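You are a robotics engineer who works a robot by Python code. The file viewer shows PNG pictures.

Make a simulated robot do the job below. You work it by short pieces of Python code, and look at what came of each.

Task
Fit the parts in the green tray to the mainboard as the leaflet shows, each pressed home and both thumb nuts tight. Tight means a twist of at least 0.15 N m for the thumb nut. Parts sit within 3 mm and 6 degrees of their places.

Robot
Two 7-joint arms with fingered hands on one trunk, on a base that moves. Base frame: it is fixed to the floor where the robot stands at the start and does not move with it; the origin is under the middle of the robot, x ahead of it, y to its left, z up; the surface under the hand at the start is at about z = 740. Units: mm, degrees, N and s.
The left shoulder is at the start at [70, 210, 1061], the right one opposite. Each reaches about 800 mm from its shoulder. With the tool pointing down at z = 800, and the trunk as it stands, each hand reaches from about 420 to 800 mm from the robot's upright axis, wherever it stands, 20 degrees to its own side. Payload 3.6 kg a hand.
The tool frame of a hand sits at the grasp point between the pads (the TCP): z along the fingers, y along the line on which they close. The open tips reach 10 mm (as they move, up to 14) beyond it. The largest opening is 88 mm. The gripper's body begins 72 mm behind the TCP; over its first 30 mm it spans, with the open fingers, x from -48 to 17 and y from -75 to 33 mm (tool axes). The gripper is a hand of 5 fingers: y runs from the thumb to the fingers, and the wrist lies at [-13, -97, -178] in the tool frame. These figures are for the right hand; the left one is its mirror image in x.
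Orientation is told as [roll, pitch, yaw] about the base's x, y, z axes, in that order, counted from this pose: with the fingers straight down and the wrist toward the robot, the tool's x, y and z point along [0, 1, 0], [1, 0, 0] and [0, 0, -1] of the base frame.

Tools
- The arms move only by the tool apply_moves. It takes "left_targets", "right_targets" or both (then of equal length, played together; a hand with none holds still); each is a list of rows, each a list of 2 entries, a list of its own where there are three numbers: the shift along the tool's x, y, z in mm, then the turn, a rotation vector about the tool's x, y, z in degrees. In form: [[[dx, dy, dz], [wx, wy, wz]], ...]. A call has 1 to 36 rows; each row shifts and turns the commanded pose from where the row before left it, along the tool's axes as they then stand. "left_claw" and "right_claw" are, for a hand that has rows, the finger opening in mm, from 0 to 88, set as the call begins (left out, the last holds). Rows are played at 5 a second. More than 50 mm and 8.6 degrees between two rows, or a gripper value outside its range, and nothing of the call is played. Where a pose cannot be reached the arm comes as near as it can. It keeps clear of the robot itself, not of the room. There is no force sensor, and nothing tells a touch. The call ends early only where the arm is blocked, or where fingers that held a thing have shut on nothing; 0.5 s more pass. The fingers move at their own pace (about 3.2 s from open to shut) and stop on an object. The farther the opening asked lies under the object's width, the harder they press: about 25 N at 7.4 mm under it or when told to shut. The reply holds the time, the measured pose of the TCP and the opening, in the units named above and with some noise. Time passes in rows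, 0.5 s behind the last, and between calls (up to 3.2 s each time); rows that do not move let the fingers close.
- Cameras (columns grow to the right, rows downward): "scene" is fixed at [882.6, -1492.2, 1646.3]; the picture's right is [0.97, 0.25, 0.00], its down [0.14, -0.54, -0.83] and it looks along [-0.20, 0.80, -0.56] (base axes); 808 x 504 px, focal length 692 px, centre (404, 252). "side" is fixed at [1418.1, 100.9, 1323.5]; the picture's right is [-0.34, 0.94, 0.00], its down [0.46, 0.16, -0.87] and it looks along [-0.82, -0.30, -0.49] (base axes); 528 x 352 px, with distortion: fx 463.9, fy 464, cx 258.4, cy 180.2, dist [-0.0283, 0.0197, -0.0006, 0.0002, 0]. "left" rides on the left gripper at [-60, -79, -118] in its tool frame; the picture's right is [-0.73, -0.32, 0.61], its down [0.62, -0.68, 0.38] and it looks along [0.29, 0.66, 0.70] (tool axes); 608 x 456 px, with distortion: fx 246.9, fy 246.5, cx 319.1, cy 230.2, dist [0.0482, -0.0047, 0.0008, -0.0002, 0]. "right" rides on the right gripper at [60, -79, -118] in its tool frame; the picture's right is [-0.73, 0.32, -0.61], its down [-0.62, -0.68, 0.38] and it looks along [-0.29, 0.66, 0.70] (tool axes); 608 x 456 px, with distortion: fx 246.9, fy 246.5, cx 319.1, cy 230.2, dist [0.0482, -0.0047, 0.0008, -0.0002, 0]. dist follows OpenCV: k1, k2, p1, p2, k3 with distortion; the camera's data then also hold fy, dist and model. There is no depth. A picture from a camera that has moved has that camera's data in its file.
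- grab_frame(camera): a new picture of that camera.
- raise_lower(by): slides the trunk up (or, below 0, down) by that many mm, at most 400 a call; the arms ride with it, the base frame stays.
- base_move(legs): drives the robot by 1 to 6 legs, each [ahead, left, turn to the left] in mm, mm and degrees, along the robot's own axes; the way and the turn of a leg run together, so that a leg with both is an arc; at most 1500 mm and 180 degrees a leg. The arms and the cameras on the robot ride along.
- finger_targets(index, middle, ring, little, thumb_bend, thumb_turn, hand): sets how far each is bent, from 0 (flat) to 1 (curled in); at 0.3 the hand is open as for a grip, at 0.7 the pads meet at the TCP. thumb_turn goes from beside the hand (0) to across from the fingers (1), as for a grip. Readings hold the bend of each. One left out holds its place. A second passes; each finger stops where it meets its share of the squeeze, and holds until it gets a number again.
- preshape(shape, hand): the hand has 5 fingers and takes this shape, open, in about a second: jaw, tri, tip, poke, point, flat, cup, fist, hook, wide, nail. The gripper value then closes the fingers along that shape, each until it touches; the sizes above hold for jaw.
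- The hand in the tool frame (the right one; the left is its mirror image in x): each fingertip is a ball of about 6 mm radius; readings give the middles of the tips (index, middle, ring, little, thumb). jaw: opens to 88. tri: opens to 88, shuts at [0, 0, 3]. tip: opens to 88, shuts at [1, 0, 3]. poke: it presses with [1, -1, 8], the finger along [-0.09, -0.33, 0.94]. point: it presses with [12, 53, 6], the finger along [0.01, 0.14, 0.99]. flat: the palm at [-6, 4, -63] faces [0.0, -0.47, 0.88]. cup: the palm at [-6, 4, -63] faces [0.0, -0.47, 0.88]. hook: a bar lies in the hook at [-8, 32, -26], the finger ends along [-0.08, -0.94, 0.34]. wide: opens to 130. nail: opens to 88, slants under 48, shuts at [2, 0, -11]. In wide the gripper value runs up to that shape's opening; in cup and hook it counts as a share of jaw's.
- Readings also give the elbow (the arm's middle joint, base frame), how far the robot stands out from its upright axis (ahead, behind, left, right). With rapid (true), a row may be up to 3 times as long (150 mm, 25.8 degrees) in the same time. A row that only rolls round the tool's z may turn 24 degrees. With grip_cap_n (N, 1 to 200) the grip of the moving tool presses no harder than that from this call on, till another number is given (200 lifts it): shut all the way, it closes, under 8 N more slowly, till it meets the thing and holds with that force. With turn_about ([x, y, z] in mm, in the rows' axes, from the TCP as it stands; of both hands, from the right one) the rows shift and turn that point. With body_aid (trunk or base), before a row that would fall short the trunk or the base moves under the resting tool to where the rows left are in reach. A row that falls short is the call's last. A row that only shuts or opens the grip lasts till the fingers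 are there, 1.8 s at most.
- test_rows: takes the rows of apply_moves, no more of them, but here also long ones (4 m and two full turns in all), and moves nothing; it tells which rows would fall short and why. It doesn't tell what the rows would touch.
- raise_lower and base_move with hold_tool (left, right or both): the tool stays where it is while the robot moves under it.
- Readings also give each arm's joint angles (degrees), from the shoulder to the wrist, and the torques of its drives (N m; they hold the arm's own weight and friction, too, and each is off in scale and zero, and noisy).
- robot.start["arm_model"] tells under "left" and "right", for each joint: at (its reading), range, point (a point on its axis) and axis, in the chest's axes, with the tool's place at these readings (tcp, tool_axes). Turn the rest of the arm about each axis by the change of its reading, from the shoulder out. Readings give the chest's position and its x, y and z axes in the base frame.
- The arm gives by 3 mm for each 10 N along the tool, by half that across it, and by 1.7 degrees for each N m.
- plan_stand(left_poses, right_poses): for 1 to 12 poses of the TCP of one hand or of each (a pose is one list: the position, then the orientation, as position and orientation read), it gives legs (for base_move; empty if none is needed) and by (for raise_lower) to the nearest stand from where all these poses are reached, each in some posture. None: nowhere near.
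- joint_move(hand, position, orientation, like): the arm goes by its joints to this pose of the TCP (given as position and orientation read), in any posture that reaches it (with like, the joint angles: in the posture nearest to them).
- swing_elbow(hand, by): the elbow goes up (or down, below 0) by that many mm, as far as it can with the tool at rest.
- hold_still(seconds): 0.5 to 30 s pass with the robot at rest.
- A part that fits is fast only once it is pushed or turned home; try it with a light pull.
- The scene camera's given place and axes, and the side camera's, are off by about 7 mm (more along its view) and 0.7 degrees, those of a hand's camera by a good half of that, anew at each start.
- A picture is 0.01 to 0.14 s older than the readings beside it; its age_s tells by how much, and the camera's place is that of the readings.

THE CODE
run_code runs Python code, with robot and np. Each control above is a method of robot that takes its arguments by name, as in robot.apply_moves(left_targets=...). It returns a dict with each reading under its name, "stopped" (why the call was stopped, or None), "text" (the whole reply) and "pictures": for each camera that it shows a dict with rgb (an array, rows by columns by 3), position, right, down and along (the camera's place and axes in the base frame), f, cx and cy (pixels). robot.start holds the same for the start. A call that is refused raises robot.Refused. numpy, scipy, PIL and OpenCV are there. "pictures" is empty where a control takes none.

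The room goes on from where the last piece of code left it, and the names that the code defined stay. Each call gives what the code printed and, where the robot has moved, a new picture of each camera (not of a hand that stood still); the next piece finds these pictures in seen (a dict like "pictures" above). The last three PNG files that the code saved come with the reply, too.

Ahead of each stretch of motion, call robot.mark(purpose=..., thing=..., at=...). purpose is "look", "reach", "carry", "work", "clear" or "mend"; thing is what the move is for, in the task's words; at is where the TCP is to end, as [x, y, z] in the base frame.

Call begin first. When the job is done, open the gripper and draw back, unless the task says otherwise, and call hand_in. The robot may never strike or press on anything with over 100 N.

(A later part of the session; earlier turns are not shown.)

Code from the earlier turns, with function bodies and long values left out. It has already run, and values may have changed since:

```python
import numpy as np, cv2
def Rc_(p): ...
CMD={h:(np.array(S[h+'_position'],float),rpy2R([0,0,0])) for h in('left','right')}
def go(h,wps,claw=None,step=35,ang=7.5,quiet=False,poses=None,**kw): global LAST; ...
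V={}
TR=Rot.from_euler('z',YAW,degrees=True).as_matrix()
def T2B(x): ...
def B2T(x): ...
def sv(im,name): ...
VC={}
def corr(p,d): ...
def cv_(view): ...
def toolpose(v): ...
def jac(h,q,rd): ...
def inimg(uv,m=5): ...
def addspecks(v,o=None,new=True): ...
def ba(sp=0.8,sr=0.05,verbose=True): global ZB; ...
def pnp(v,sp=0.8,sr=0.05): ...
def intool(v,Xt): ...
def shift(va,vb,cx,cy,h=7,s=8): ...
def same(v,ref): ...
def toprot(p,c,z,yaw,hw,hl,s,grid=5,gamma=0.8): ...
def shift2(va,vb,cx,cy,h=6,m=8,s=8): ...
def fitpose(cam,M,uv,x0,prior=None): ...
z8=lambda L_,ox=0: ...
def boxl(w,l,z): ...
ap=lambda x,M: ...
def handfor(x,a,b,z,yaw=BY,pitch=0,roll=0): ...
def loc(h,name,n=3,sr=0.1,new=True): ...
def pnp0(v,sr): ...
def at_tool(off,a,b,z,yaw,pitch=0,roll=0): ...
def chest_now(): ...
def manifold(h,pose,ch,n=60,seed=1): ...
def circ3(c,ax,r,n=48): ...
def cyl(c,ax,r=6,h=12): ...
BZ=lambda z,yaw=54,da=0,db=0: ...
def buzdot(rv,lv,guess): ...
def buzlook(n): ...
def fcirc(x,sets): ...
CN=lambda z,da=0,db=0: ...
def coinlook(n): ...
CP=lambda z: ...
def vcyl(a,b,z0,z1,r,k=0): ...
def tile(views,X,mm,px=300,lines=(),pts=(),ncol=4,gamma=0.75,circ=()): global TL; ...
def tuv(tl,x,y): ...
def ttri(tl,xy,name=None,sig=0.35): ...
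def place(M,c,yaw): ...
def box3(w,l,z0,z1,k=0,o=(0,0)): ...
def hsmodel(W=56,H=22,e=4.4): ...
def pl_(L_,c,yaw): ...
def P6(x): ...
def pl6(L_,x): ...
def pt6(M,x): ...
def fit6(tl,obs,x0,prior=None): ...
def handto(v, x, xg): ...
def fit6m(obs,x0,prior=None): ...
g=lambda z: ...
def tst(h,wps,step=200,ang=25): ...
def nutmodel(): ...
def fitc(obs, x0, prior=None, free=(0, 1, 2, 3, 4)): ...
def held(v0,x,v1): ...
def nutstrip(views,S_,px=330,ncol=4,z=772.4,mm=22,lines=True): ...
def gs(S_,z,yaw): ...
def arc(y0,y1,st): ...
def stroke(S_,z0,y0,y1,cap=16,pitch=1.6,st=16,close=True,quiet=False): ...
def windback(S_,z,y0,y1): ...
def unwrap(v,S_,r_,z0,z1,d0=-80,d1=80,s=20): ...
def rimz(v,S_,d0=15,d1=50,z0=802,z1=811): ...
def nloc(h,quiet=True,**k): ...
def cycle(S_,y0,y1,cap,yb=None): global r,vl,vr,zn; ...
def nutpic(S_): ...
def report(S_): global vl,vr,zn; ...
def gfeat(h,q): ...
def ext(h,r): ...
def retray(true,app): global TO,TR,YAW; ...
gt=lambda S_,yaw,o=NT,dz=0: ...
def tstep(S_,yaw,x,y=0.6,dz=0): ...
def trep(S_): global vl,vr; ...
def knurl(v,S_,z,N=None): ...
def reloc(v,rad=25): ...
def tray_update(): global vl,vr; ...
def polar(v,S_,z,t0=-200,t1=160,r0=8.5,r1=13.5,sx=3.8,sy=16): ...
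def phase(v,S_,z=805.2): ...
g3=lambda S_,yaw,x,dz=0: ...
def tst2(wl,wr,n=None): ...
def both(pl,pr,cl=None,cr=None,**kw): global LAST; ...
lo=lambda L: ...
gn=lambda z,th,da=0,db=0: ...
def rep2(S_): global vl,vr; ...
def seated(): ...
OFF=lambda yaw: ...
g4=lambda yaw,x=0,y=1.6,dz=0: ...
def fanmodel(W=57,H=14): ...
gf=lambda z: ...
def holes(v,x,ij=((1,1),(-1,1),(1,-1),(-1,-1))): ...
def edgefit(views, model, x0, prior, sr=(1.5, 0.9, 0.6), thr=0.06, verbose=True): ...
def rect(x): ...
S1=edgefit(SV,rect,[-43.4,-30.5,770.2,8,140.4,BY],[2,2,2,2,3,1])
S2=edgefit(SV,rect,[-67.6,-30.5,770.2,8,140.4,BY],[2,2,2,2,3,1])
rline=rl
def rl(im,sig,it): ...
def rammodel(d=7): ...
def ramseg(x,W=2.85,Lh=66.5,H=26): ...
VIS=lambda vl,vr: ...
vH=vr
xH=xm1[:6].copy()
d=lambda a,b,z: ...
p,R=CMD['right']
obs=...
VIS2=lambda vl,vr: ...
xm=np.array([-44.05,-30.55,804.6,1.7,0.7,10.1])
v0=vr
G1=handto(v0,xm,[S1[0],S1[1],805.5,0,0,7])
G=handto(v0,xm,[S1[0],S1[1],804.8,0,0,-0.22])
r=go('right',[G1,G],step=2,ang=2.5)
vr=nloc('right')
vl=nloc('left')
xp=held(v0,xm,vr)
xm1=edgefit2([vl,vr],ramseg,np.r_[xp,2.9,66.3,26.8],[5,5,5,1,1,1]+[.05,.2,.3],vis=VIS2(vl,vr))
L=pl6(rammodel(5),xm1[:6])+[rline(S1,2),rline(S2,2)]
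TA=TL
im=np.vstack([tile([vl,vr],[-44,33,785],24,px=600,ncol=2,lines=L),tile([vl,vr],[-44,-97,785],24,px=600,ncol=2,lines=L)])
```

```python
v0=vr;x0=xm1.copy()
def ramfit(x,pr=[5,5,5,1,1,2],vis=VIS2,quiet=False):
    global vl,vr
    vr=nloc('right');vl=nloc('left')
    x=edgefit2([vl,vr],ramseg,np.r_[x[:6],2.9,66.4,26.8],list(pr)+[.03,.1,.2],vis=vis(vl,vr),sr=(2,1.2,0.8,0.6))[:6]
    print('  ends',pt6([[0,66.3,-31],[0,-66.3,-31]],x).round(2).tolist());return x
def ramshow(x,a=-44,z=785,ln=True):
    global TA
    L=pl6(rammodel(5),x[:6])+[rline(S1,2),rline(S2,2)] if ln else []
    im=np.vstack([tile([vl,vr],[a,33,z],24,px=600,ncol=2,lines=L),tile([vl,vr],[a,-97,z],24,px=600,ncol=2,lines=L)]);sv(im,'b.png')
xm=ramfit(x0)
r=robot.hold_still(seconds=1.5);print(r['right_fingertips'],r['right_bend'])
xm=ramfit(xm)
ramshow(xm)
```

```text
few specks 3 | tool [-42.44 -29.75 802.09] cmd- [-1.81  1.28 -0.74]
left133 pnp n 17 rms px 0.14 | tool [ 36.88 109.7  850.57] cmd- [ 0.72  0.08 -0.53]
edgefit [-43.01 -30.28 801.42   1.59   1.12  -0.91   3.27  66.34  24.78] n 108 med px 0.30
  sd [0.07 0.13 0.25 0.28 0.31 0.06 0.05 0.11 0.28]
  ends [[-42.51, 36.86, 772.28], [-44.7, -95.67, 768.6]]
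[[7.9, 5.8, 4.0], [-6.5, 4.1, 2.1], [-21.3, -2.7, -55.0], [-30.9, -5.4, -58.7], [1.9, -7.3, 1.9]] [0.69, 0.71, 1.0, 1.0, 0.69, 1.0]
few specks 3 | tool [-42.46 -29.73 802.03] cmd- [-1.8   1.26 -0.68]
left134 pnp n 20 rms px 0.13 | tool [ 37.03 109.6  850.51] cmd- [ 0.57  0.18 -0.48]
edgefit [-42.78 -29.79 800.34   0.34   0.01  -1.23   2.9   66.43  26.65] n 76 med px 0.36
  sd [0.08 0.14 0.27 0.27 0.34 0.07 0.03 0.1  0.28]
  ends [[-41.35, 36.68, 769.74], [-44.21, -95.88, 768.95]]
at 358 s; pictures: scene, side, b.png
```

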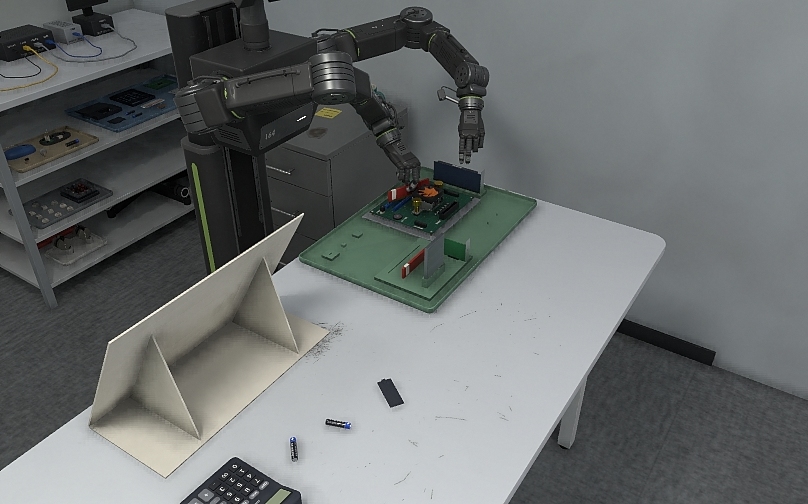

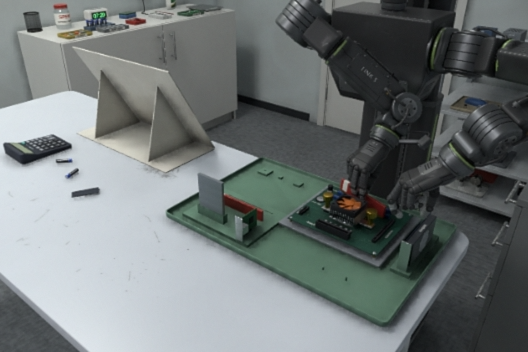

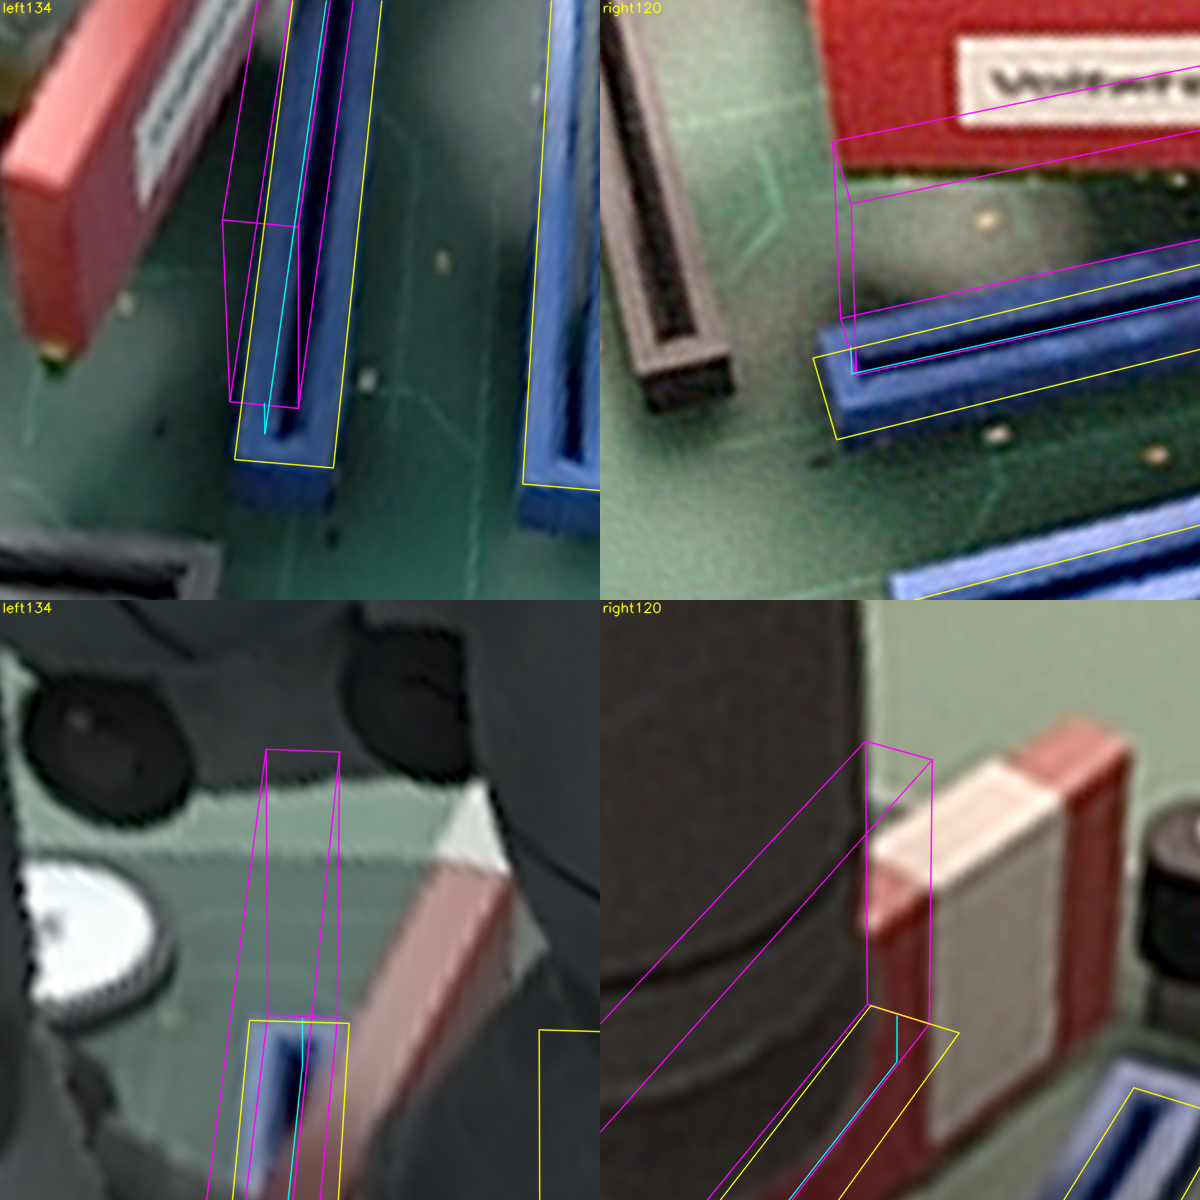

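```python
ims=[V['right119']['rgbf'],V['right120']['rgbf']]
print(V['right119']['rd']['right_fingertips'])
for i in range(4):
    g=robot.grab_frame(camera='right');ims.append(g['pictures']['right']['rgb']);print(g['t'],g['right_fingertips'])
    if i<3: r=robot.hold_still(seconds=1.0)
ims=[cv2.resize((255*(np.array(i,float)[180:360,170:430].clip(0,255)/255)**0.7).astype(np.uint8),None,fx=2,fy=2,interpolation=cv2.INTER_CUBIC) for i in ims]
sv(np.vstack([np.hstack(ims[:3]),np.hstack(ims[3:])]),'a.png')
```

```text
[[7.9, 4.3, 3.9], [-6.6, 7.7, 2.6], [-21.3, -2.7, -55.0], [-30.9, -5.4, -58.7], [-1.0, -7.2, 2.4]]
Traceback (most recent call last):
  File "code178", line 4, in <module>
    g=robot.grab_frame(camera='right');ims.append(g['pictures']['right']['rgb']);print(g['t'],g['right_fingertips'])
                                                                                       ~^^^^^
KeyError: 't'
at 358 s; pictures: none, as the robot has not moved
```

```python
ims=[V['right119']['rgbf'],V['right120']['rgbf']]
for i in range(4):
    g=robot.grab_frame(camera='right');ims.append(g['pictures']['right']['rgb'])
    if i<3: r=robot.hold_still(seconds=1.0);print(r['t'],r['right_fingertips'])
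def strip(ims,name='a.png'):
    ims=[cv2.resize((255*(np.array(i,float)[180:360,170:430].clip(0,255)/255)**0.7).astype(np.uint8),None,fx=2,fy=2,interpolation=cv2.INTER_CUBIC) for i in ims]
    while len(ims)%3: ims.append(ims[0]*0)
    sv(np.vstack([np.hstack(ims[i:i+3]) for i in range(0,len(ims),3)]),name)
strip(ims)
def redend(im):
    im=np.array(im,float);m=(im[...,0]>1.7*im[...,1])&(im[...,0]>1.7*im[...,2])&(im[...,0]>30);m[:195]=0;m[:,290:]=0;m[:,:170]=0;m[300:]=0
    y,x=np.nonzero(m);return len(x),round(x.mean(),2),round(y.mean(),2)
for v in ['right114','right115','right116','right117','right118']:print(v,redend(V[v]['rgbf']))
for i in ims:print(redend(i))
```

```text
358.7 [[7.1, 5.0, 3.7], [-6.0, 5.2, 1.7], [-21.3, -2.7, -55.0], [-30.9, -5.4, -58.7], [1.9, -7.3, 1.9]]
359.7 [[7.1, 5.0, 3.7], [-6.0, 5.2, 1.7], [-21.3, -2.7, -55.0], [-30.9, -5.4, -58.7], [0.9, -6.6, 1.6]]
360.7 [[7.1, 5.0, 3.7], [-6.0, 5.2, 1.7], [-21.3, -2.7, -55.0], [-30.9, -5.4, -58.7], [0.9, -6.6, 1.6]]
right114 (2061, np.float64(250.21), np.float64(240.9))
right115 (1897, np.float64(249.05), np.float64(239.01))
right116 (2220, np.float64(242.68), np.float64(252.32))
right117 (2144, np.float64(242.39), np.float64(249.32))
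right118 (2061, np.float64(242.23), np.float64(247.52))
(2088, np.float64(242.53), np.float64(247.69))
(1894, np.float64(252.31), np.float64(233.91))
(1968, np.float64(252.47), np.float64(233.89))
(1950, np.float64(251.77), np.float64(233.97))
(1536, np.float64(249.76), np.float64(228.84))
(2029, np.float64(250.73), np.float64(235.83))
at 361 s; pictures: scene, side, a.png
```

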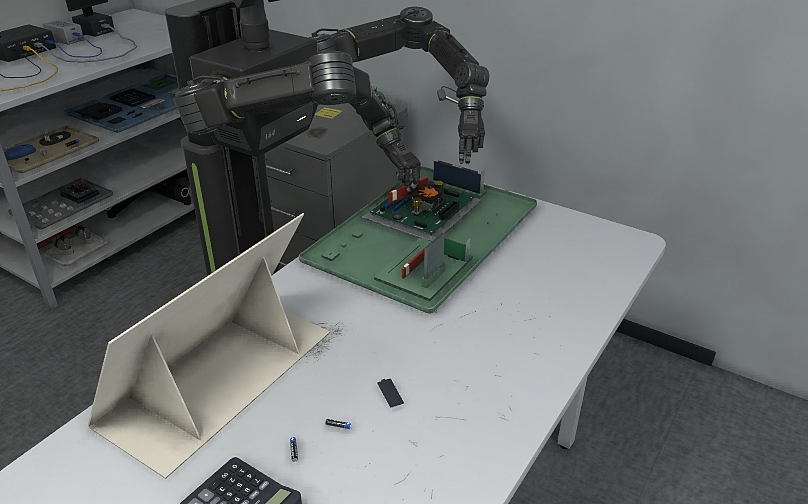

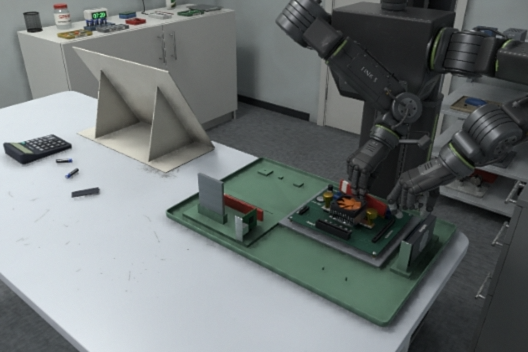

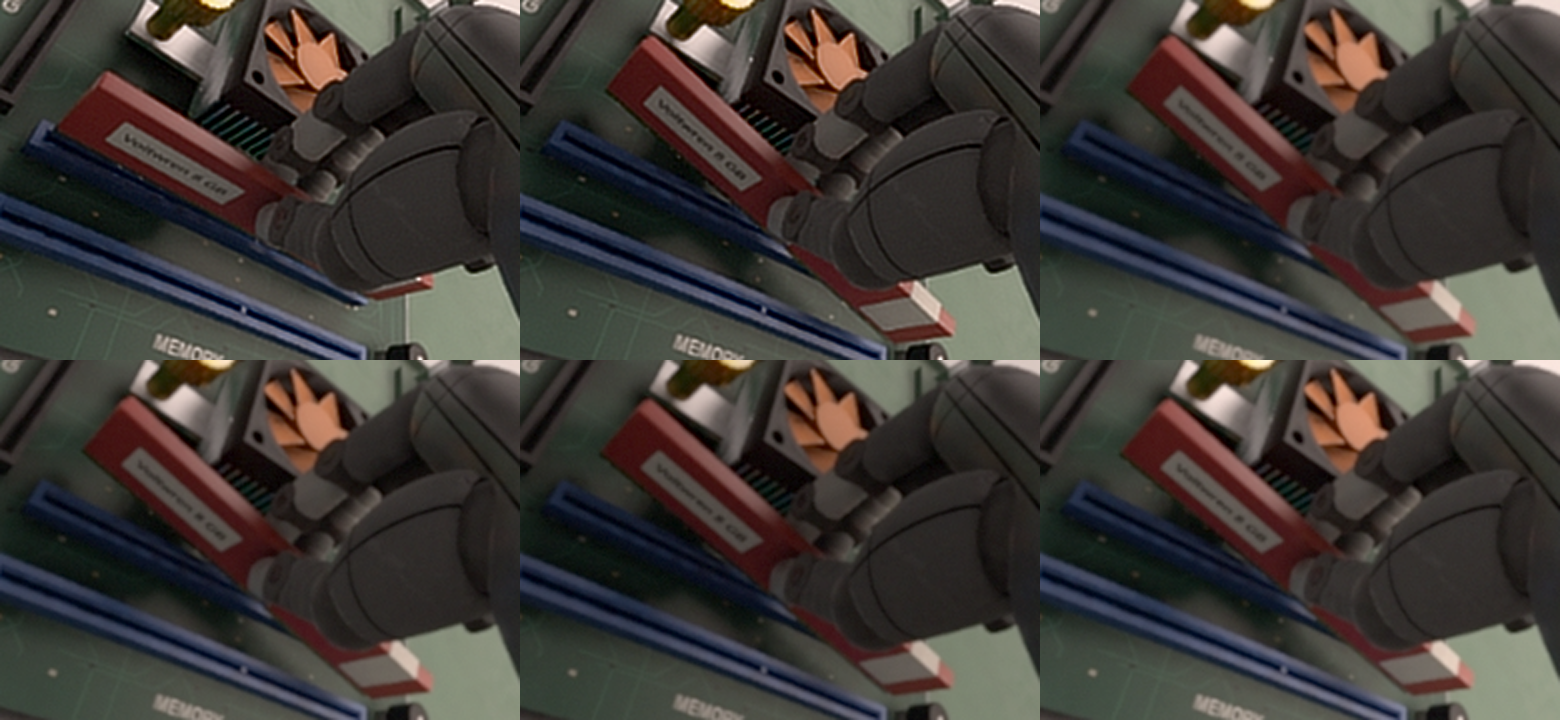

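```python
vs=['left46','left49','left54','left62','left84','left90','left92','left99','left104','left110','left116','left128','right76','right101','right110','right115']
sv(tile(vs,[9,52,772],58,px=400,ncol=4),'a.png')
sv(tile(vs,[77,-31,775],48,px=400,ncol=4),'b.png')
sv(tile(vs,[48,-121,772],28,px=400,ncol=4),'c.png')
```

```text
at 361 s; pictures: a.png, b.png, c.png
```

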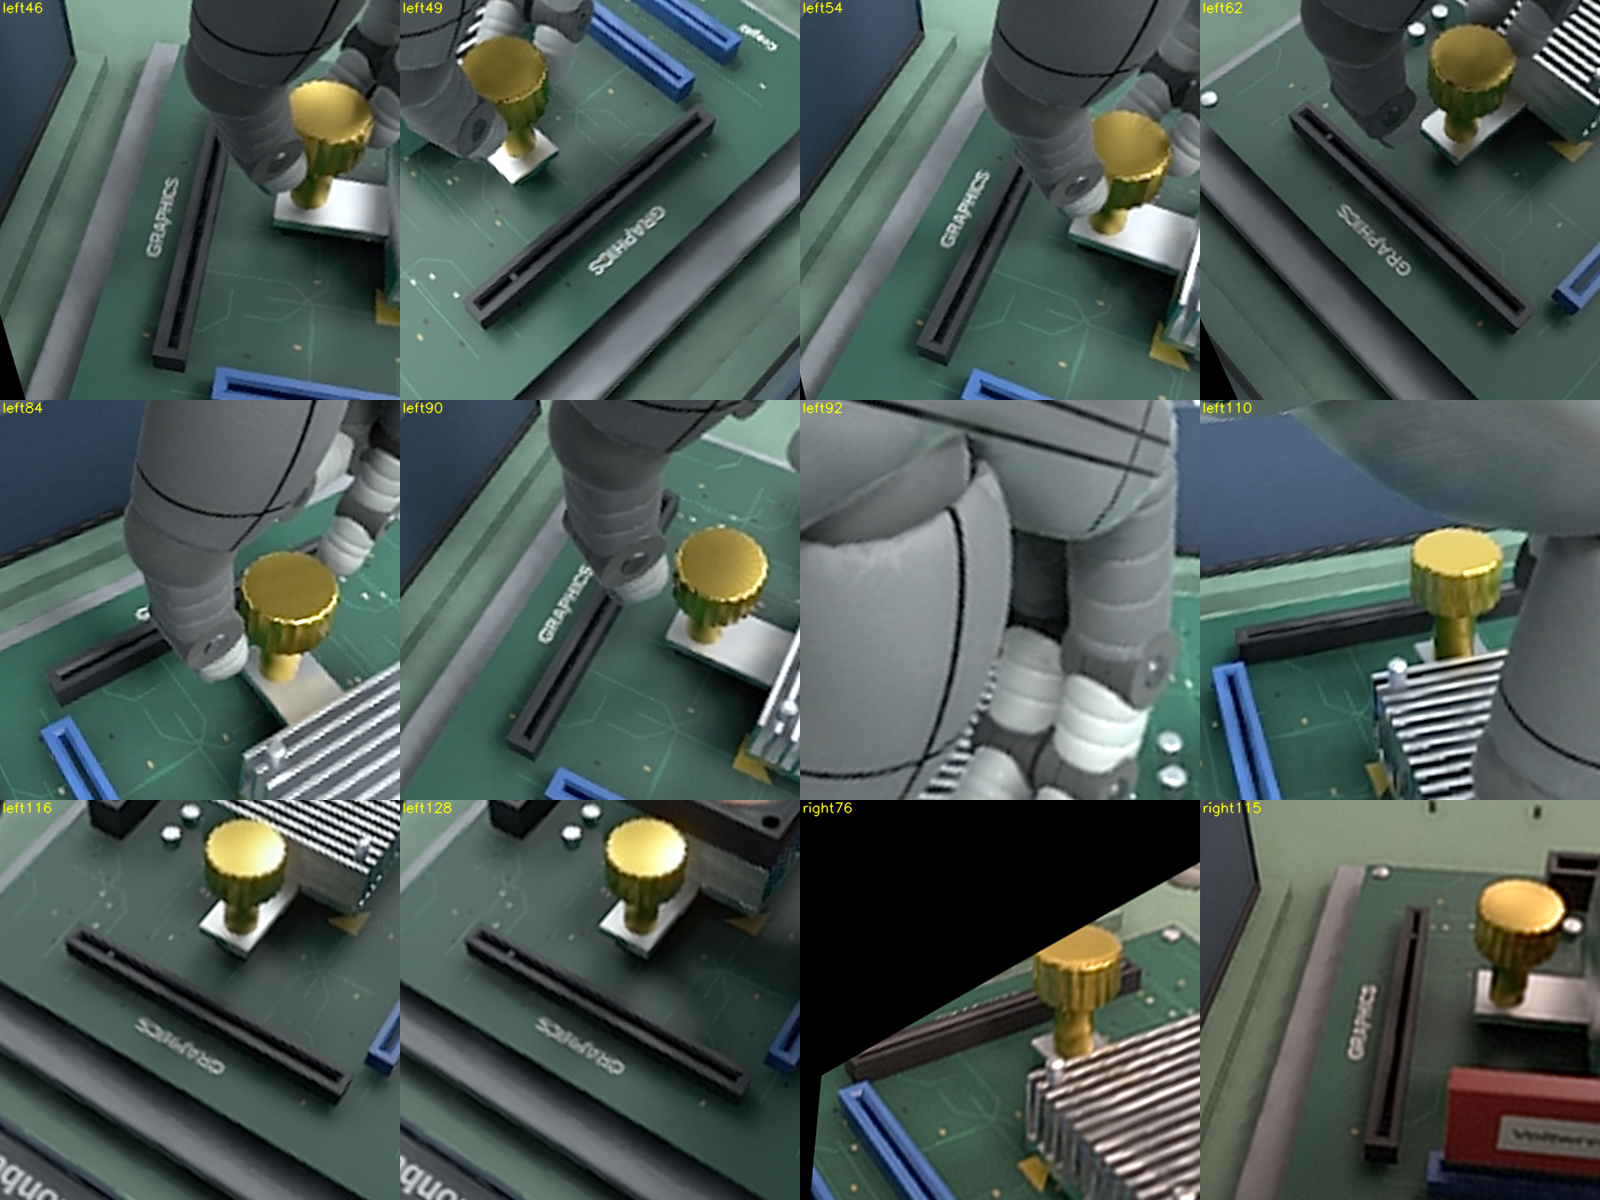

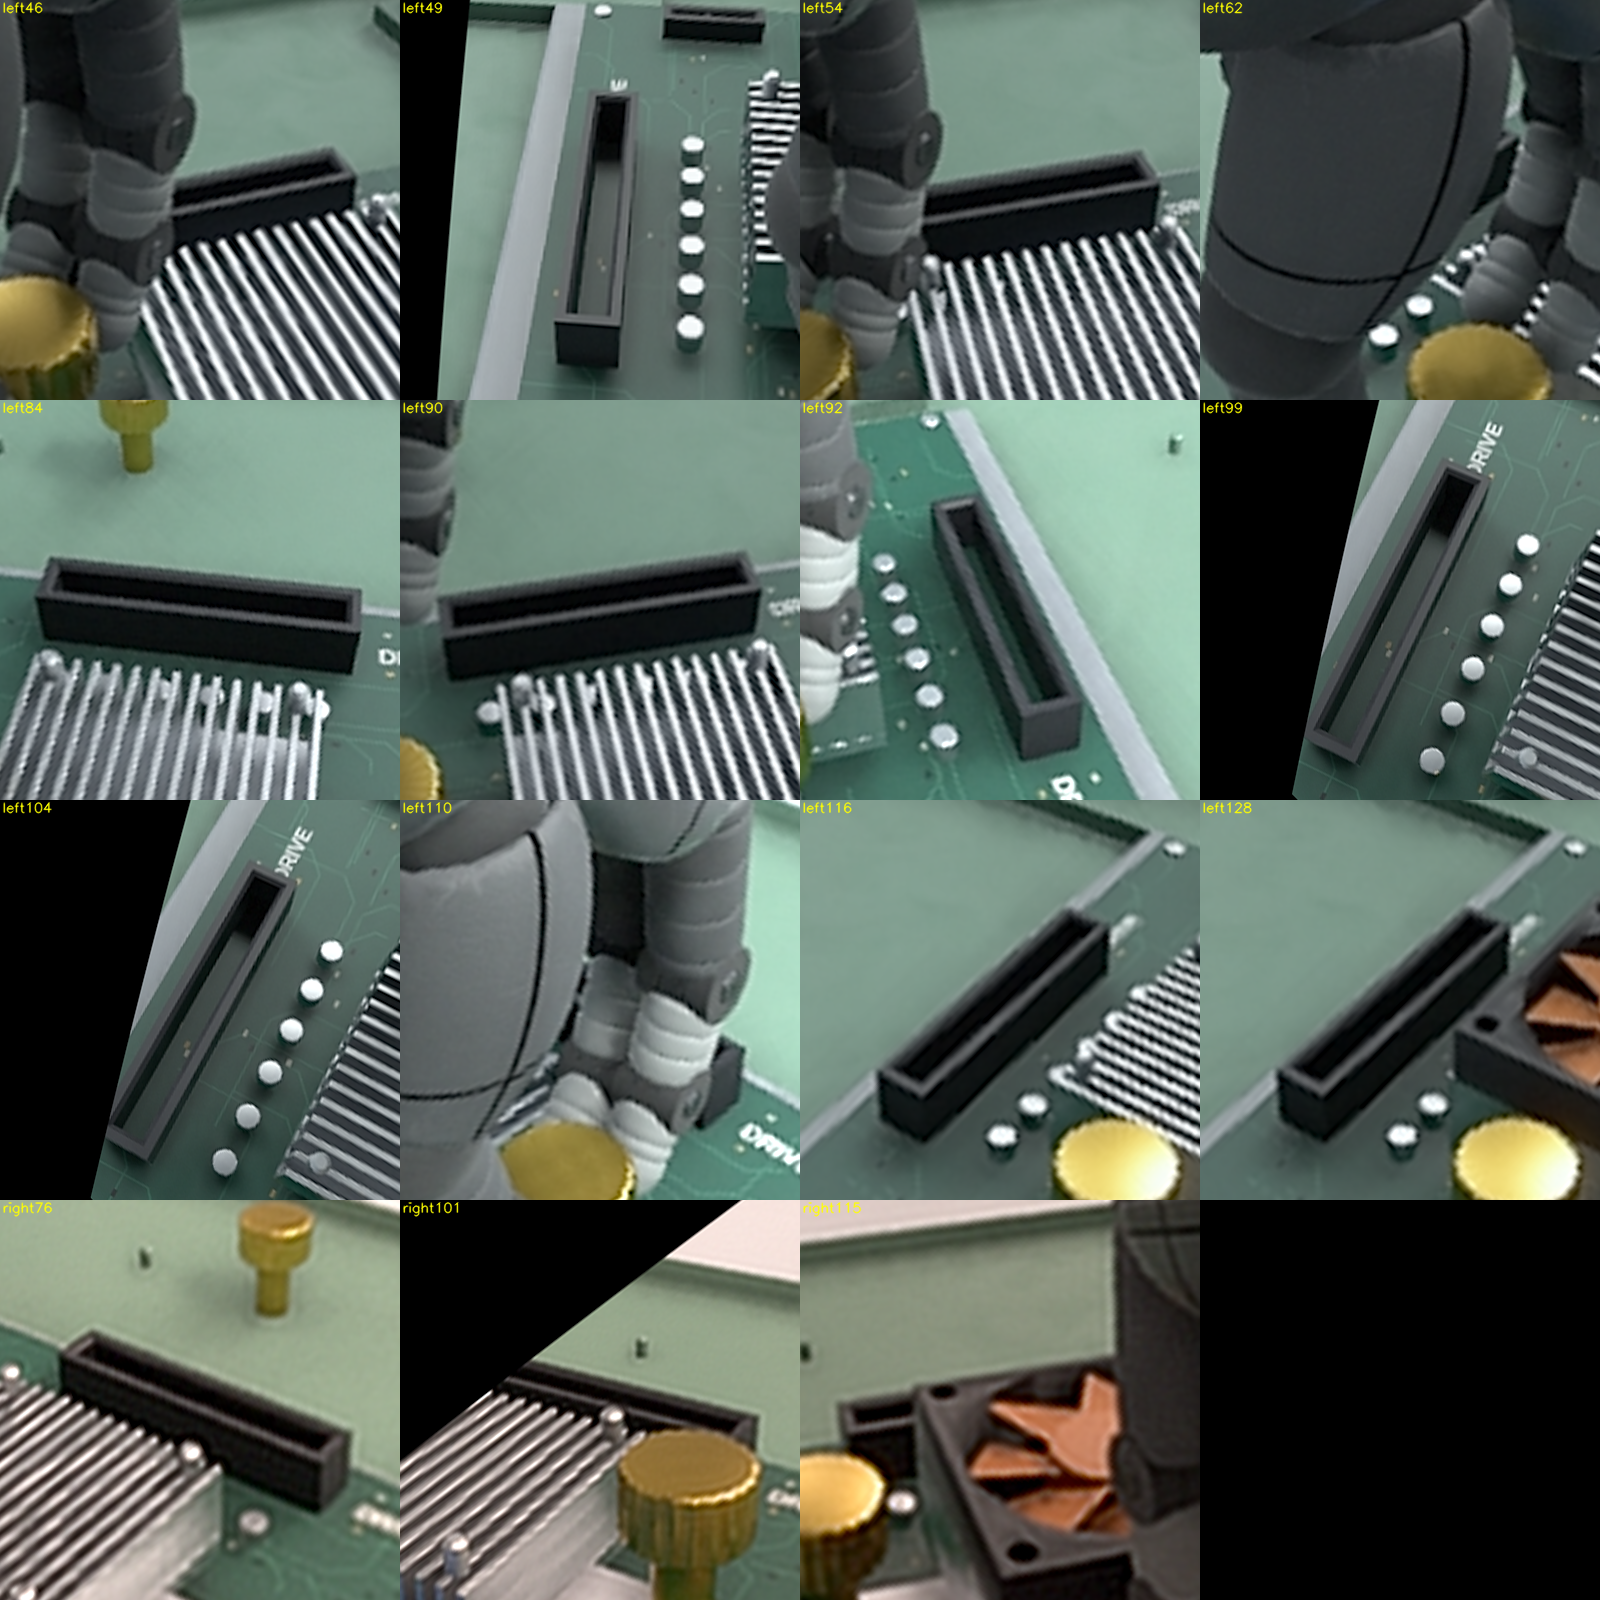

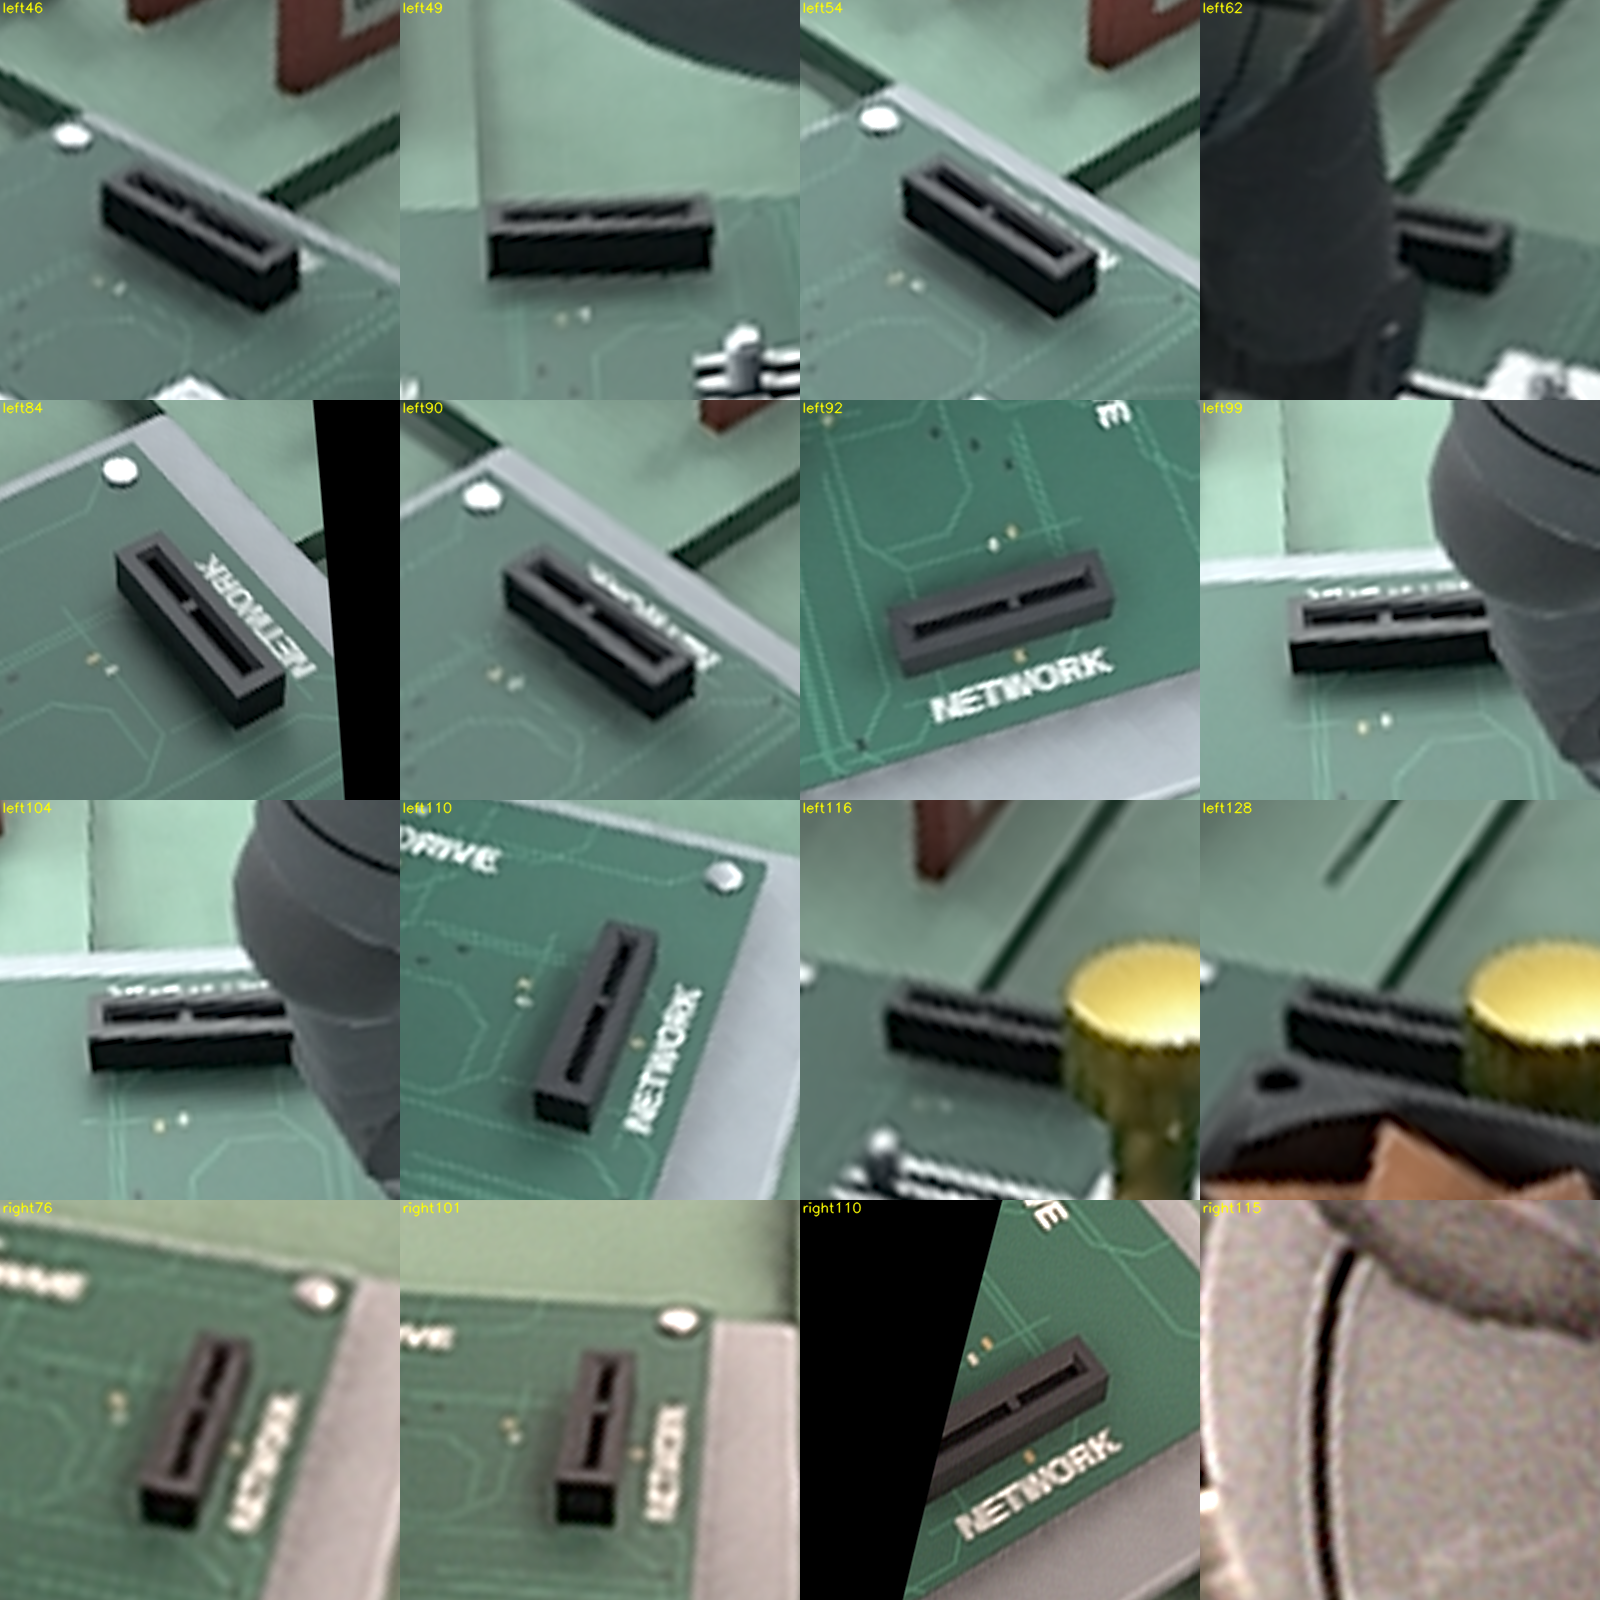

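```python
tile(vs,[9,52,772],58,px=400,ncol=4);tg=TL
a1=ttri(tg,[(464,307),(1307,102),(482,922)]);a2=ttri(tg,[(481,323),(1290,116),(465,940)]);a3=ttri(tg,[(716,118),(1515,330),(737,1091),(153,355)]);a4=ttri(tg,[(701,103),(1533,313),(751,1072),(183,359)])
tile(vs,[77,-31,775],48,px=400,ncol=4);td=TL
b1=ttri(td,[(555,320),(51,557),(974,494)]);b2=ttri(td,[(618,323),(36,597),(932,502)]);b3=ttri(td,[(638,93),(361,632),(1021,716)]);b4=ttri(td,[(590,92),(362,590),(1081,706)])
tile(vs,[48,-121,772],28,px=400,ncol=4);tn=TL
c1=ttri(tn,[(115,550),(607,920)]);c2=ttri(tn,[(163,531),(658,928)]);c3=ttri(tn,[(284,678),(588,1102)]);c4=ttri(tn,[(237,702),(532,1091)])
ca=(a1+a2+a3+a4)/4;cb=(b1+b2+b3+b4)/4;cc=(c1+c2+c3+c4)/4
SG=edgefit(['left46','left49','left62','left116','left128','right115','left54'],rect,[*ca,95,8.2,-0.22],[2,2,2,2,.5,.3])
SD=edgefit(['left49','left84','left90','left92','left99','left104','left116'],rect,[*cb,13.5,76.5,-0.22],[2,2,2,2,2,.3])
SN=edgefit(['left54','left84','left90','left92','left110','right101','right76'],rect,[*cc,31,8.2,-0.22],[2,2,2,2,.5,.3])
sv(np.vstack([tile(['left49','left62','left128','right115'],SG[:3],55,px=400,lines=[rline(SG,2)]),tile(['left49','left84','left92','left99'],SD[:3],45,px=400,lines=[rline(SD,2)]),tile(['left54','left84','left92','left110'],SN[:3],22,px=400,lines=[rline(SN,2)])]),'a.png')
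```

```text
None [ 56.7   47.52 768.75] [[-2.1, -0.4], [0.1, 0.0], [-0.0, 1.1]]
None [ 56.42  55.11 769.03] [[-0.6, 0.0], [-0.2, 0.3], [0.3, 0.2]]
None [-38.6   55.69 769.94] [[0.1, 0.4], [-1.5, -0.9], [1.6, 0.4], [-1.0, 0.3]]
None [-39.02  48.63 770.57] [[0.1, 0.7], [-1.8, -1.4], [1.2, 0.2], [-0.5, 1.6]]
None [ 82.75   7.11 778.17] [[-0.1, -1.0], [0.1, 0.4], [0.3, -0.7]]
None [ 70.16   7.01 778.02] [[0.3, -0.1], [-0.2, -0.5], [-0.0, 0.3]]
None [ 69.62 -68.79 778.02] [[-0.0, -0.4], [-0.3, 0.1], [0.3, -0.2]]
None [ 82.88 -69.15 777.37] [[-0.2, 0.1], [0.4, 0.5], [-0.1, -0.5]]
None [  63.97 -116.84  770.23] [[0.1, 0.2], [-0.1, -0.2]]
None [  63.63 -124.67  770.76] [[-0.4, -0.7], [0.3, 0.5]]
None [  32.65 -124.25  769.07] [[-0.6, -0.8], [0.3, 0.6]]
None [  32.36 -116.46  769.16] [[-0.1, -0.1], [0.0, 0.1]]
edgefit [  8.94  51.43 769.84  95.78   8.25  -0.22] n 194 med px 0.12
edgefit [ 76.47 -30.63 778.    13.76  76.64  -0.3 ] n 220 med px 0.11
edgefit [  48.16 -120.62  769.98   31.79    8.26   -0.32] n 152 med px 0.15
at 361 s; pictures: a.png
```

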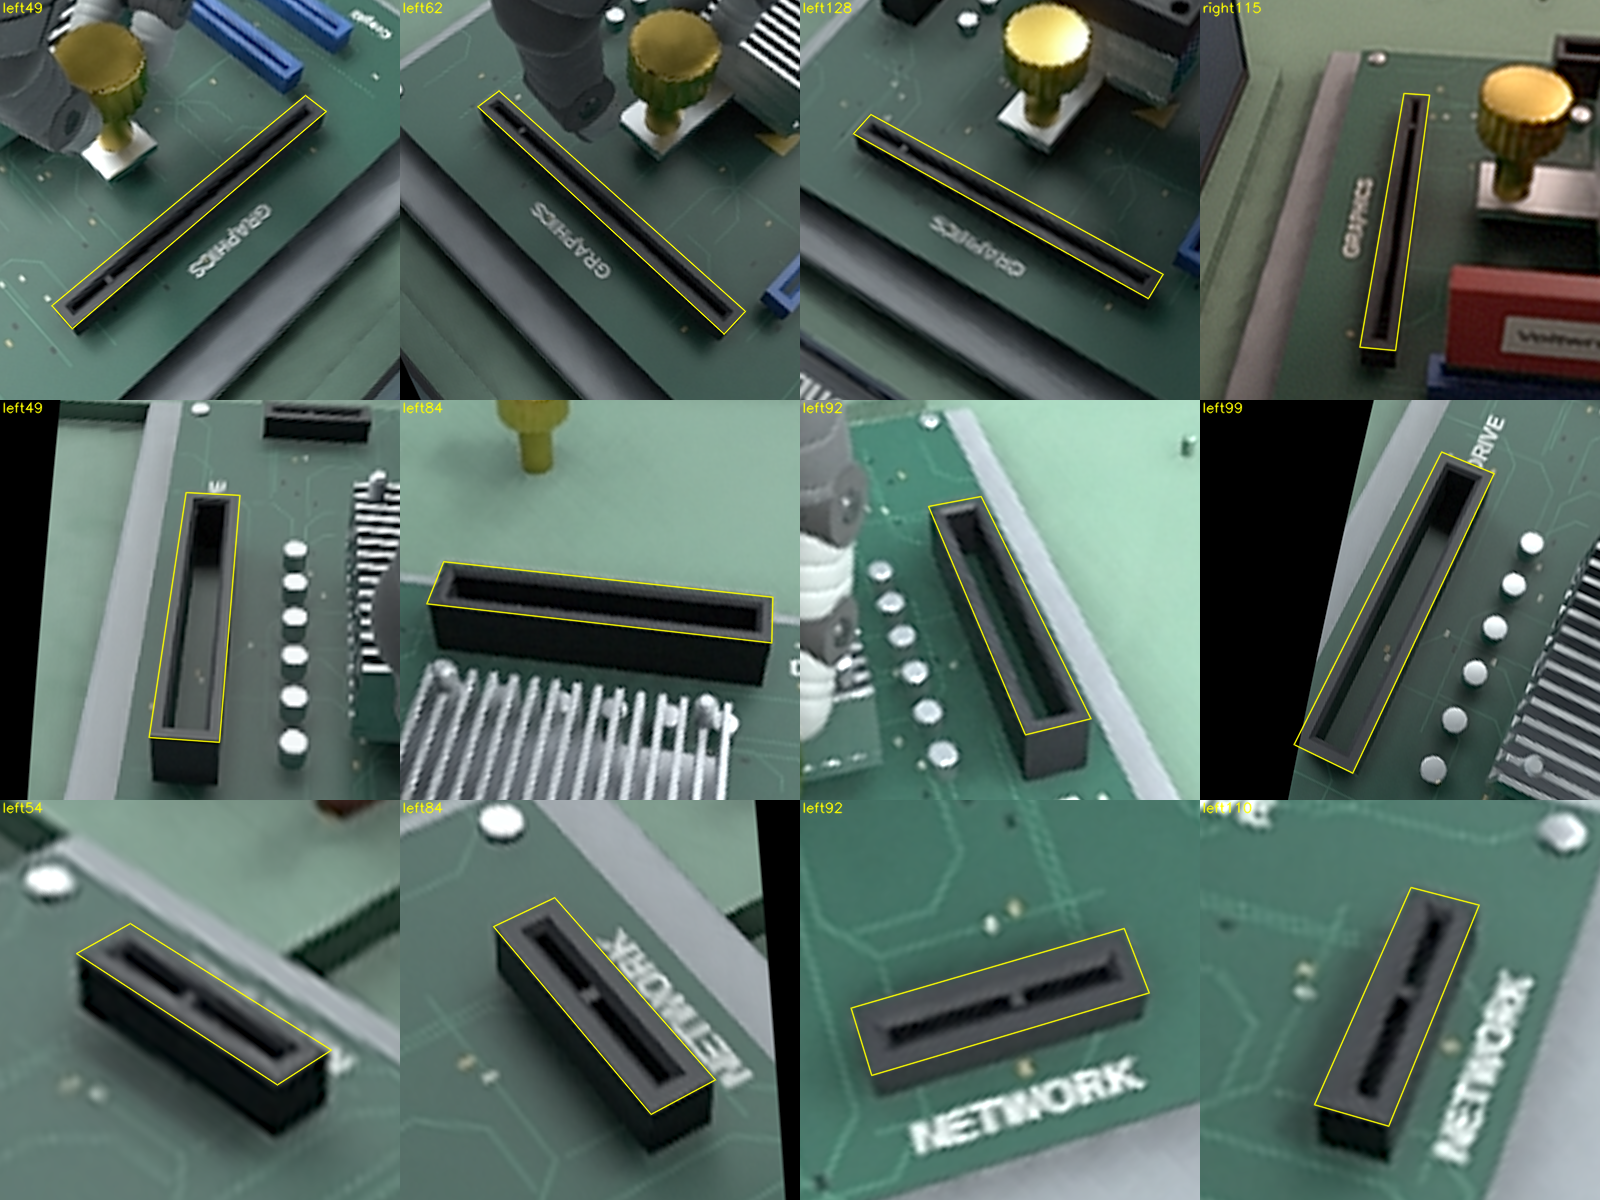

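```python
def eloc(v,segs,x0=None,sr=(3,1.5,0.9,0.6),prior=[2,2,2,.25,.25,.25]):
    if x0 is None:x0=VC.get(v,np.zeros(6)).copy()
    VC[v]=np.zeros(6);c0=cv_(v);R0=Rc_(c0);S=T2B(np.array(segs,float).reshape(-1,3))
    def model(x):
        c=corr(c0,x);return B2T(c0['position']+(S-c['position'])@Rc_(c).T@R0).reshape(-1,2,3)
    VC[v]=edgefit2([v],model,x0,prior,sr=sr)
    h=V[v]['cam'];print(v,'tool',B2T(toolpose(v)[0]).round(2),'cmd-',((V[v]['cmd'][0]-toolpose(v)[0])@TR).round(2))
for v in ['right114','right115','right117','right118']:
    print(v,VC[v].round(2),B2T(toolpose(v)[0]).round(2));old=VC[v].copy();eloc(v,rect(S2)+rect(SG));VC[v]=old
LAST=r
vr=nloc('right');vl=nloc('left');eloc(vr,rect(S2)+rect(SG),x0=VC['right118'])
xp=np.array([-44,-30,805,0,0,-16.])
L=pl6(rammodel(5),xp)+[rline(S1,2),rline(S2,2),rline(SG,2)]
sv(tile([vl,vr],[*S1[:2],788],78,px=750,ncol=2,lines=L),'a.png')
sv(tile([vl,vr],[*S1[:2],788],78,px=750,ncol=2),'b.png');TA=TL
```

```text
right114 [-0.25  0.41  0.11  0.   -0.01 -0.04] [-45.68 -30.5  803.45]
edgefit [-0.72  1.    0.52  0.19  0.07 -0.03] n 67 med px 0.17
  sd [0.66 0.3  0.14 0.09 0.19 0.06]
right114 tool [-45.48 -30.53 802.91] cmd- [1.98 0.2  1.09]
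right115 [-0.37  0.57 -0.25 -0.01 -0.01 -0.02] [-44.92 -28.21 800.91]
edgefit [-0.68  1.17  0.2   0.19  0.02 -0.01] n 67 med px 0.15
  sd [0.53 0.28 0.15 0.09 0.16 0.05]
right115 tool [-44.63 -28.25 800.36] cmd- [-0.19  0.13  1.19]
right117 [-0.37  0.21 -0.17 -0.    0.01  0.  ] [-45.19 -28.76 801.22]
edgefit [-0.72  0.93  0.22  0.23  0.05  0.09] n 67 med px 0.15
  sd [0.58 0.29 0.14 0.09 0.17 0.05]
right117 tool [-44.97 -28.79 800.68] cmd- [0.45 0.68 1.38]
right118 [-1.44  1.41 -1.14  0.05 -0.1  -0.08] [-44.34 -28.68 801.14]
edgefit [-1.18  2.24 -0.59  0.26 -0.22  0.07] n 65 med px 0.14
  sd [0.56 0.3  0.13 0.1  0.17 0.05]
right118 tool [-44.15 -28.99 800.52] cmd- [-0.11  0.52  0.83]
few specks 3 | tool [-42.44 -29.8  801.96] cmd- [-1.82  1.33 -0.61]
left135 pnp n 16 rms px 0.17 | tool [ 36.97 109.55 850.55] cmd- [ 0.63  0.23 -0.51]
edgefit [-1.61  2.03 -0.51  0.21 -0.08  0.1 ] n 67 med px 0.12
  sd [0.47 0.34 0.16 0.11 0.14 0.06]
right121 tool [-44.05 -28.98 800.35] cmd- [-0.21  0.51  1.  ]
at 361 s; pictures: a.png, b.png
```

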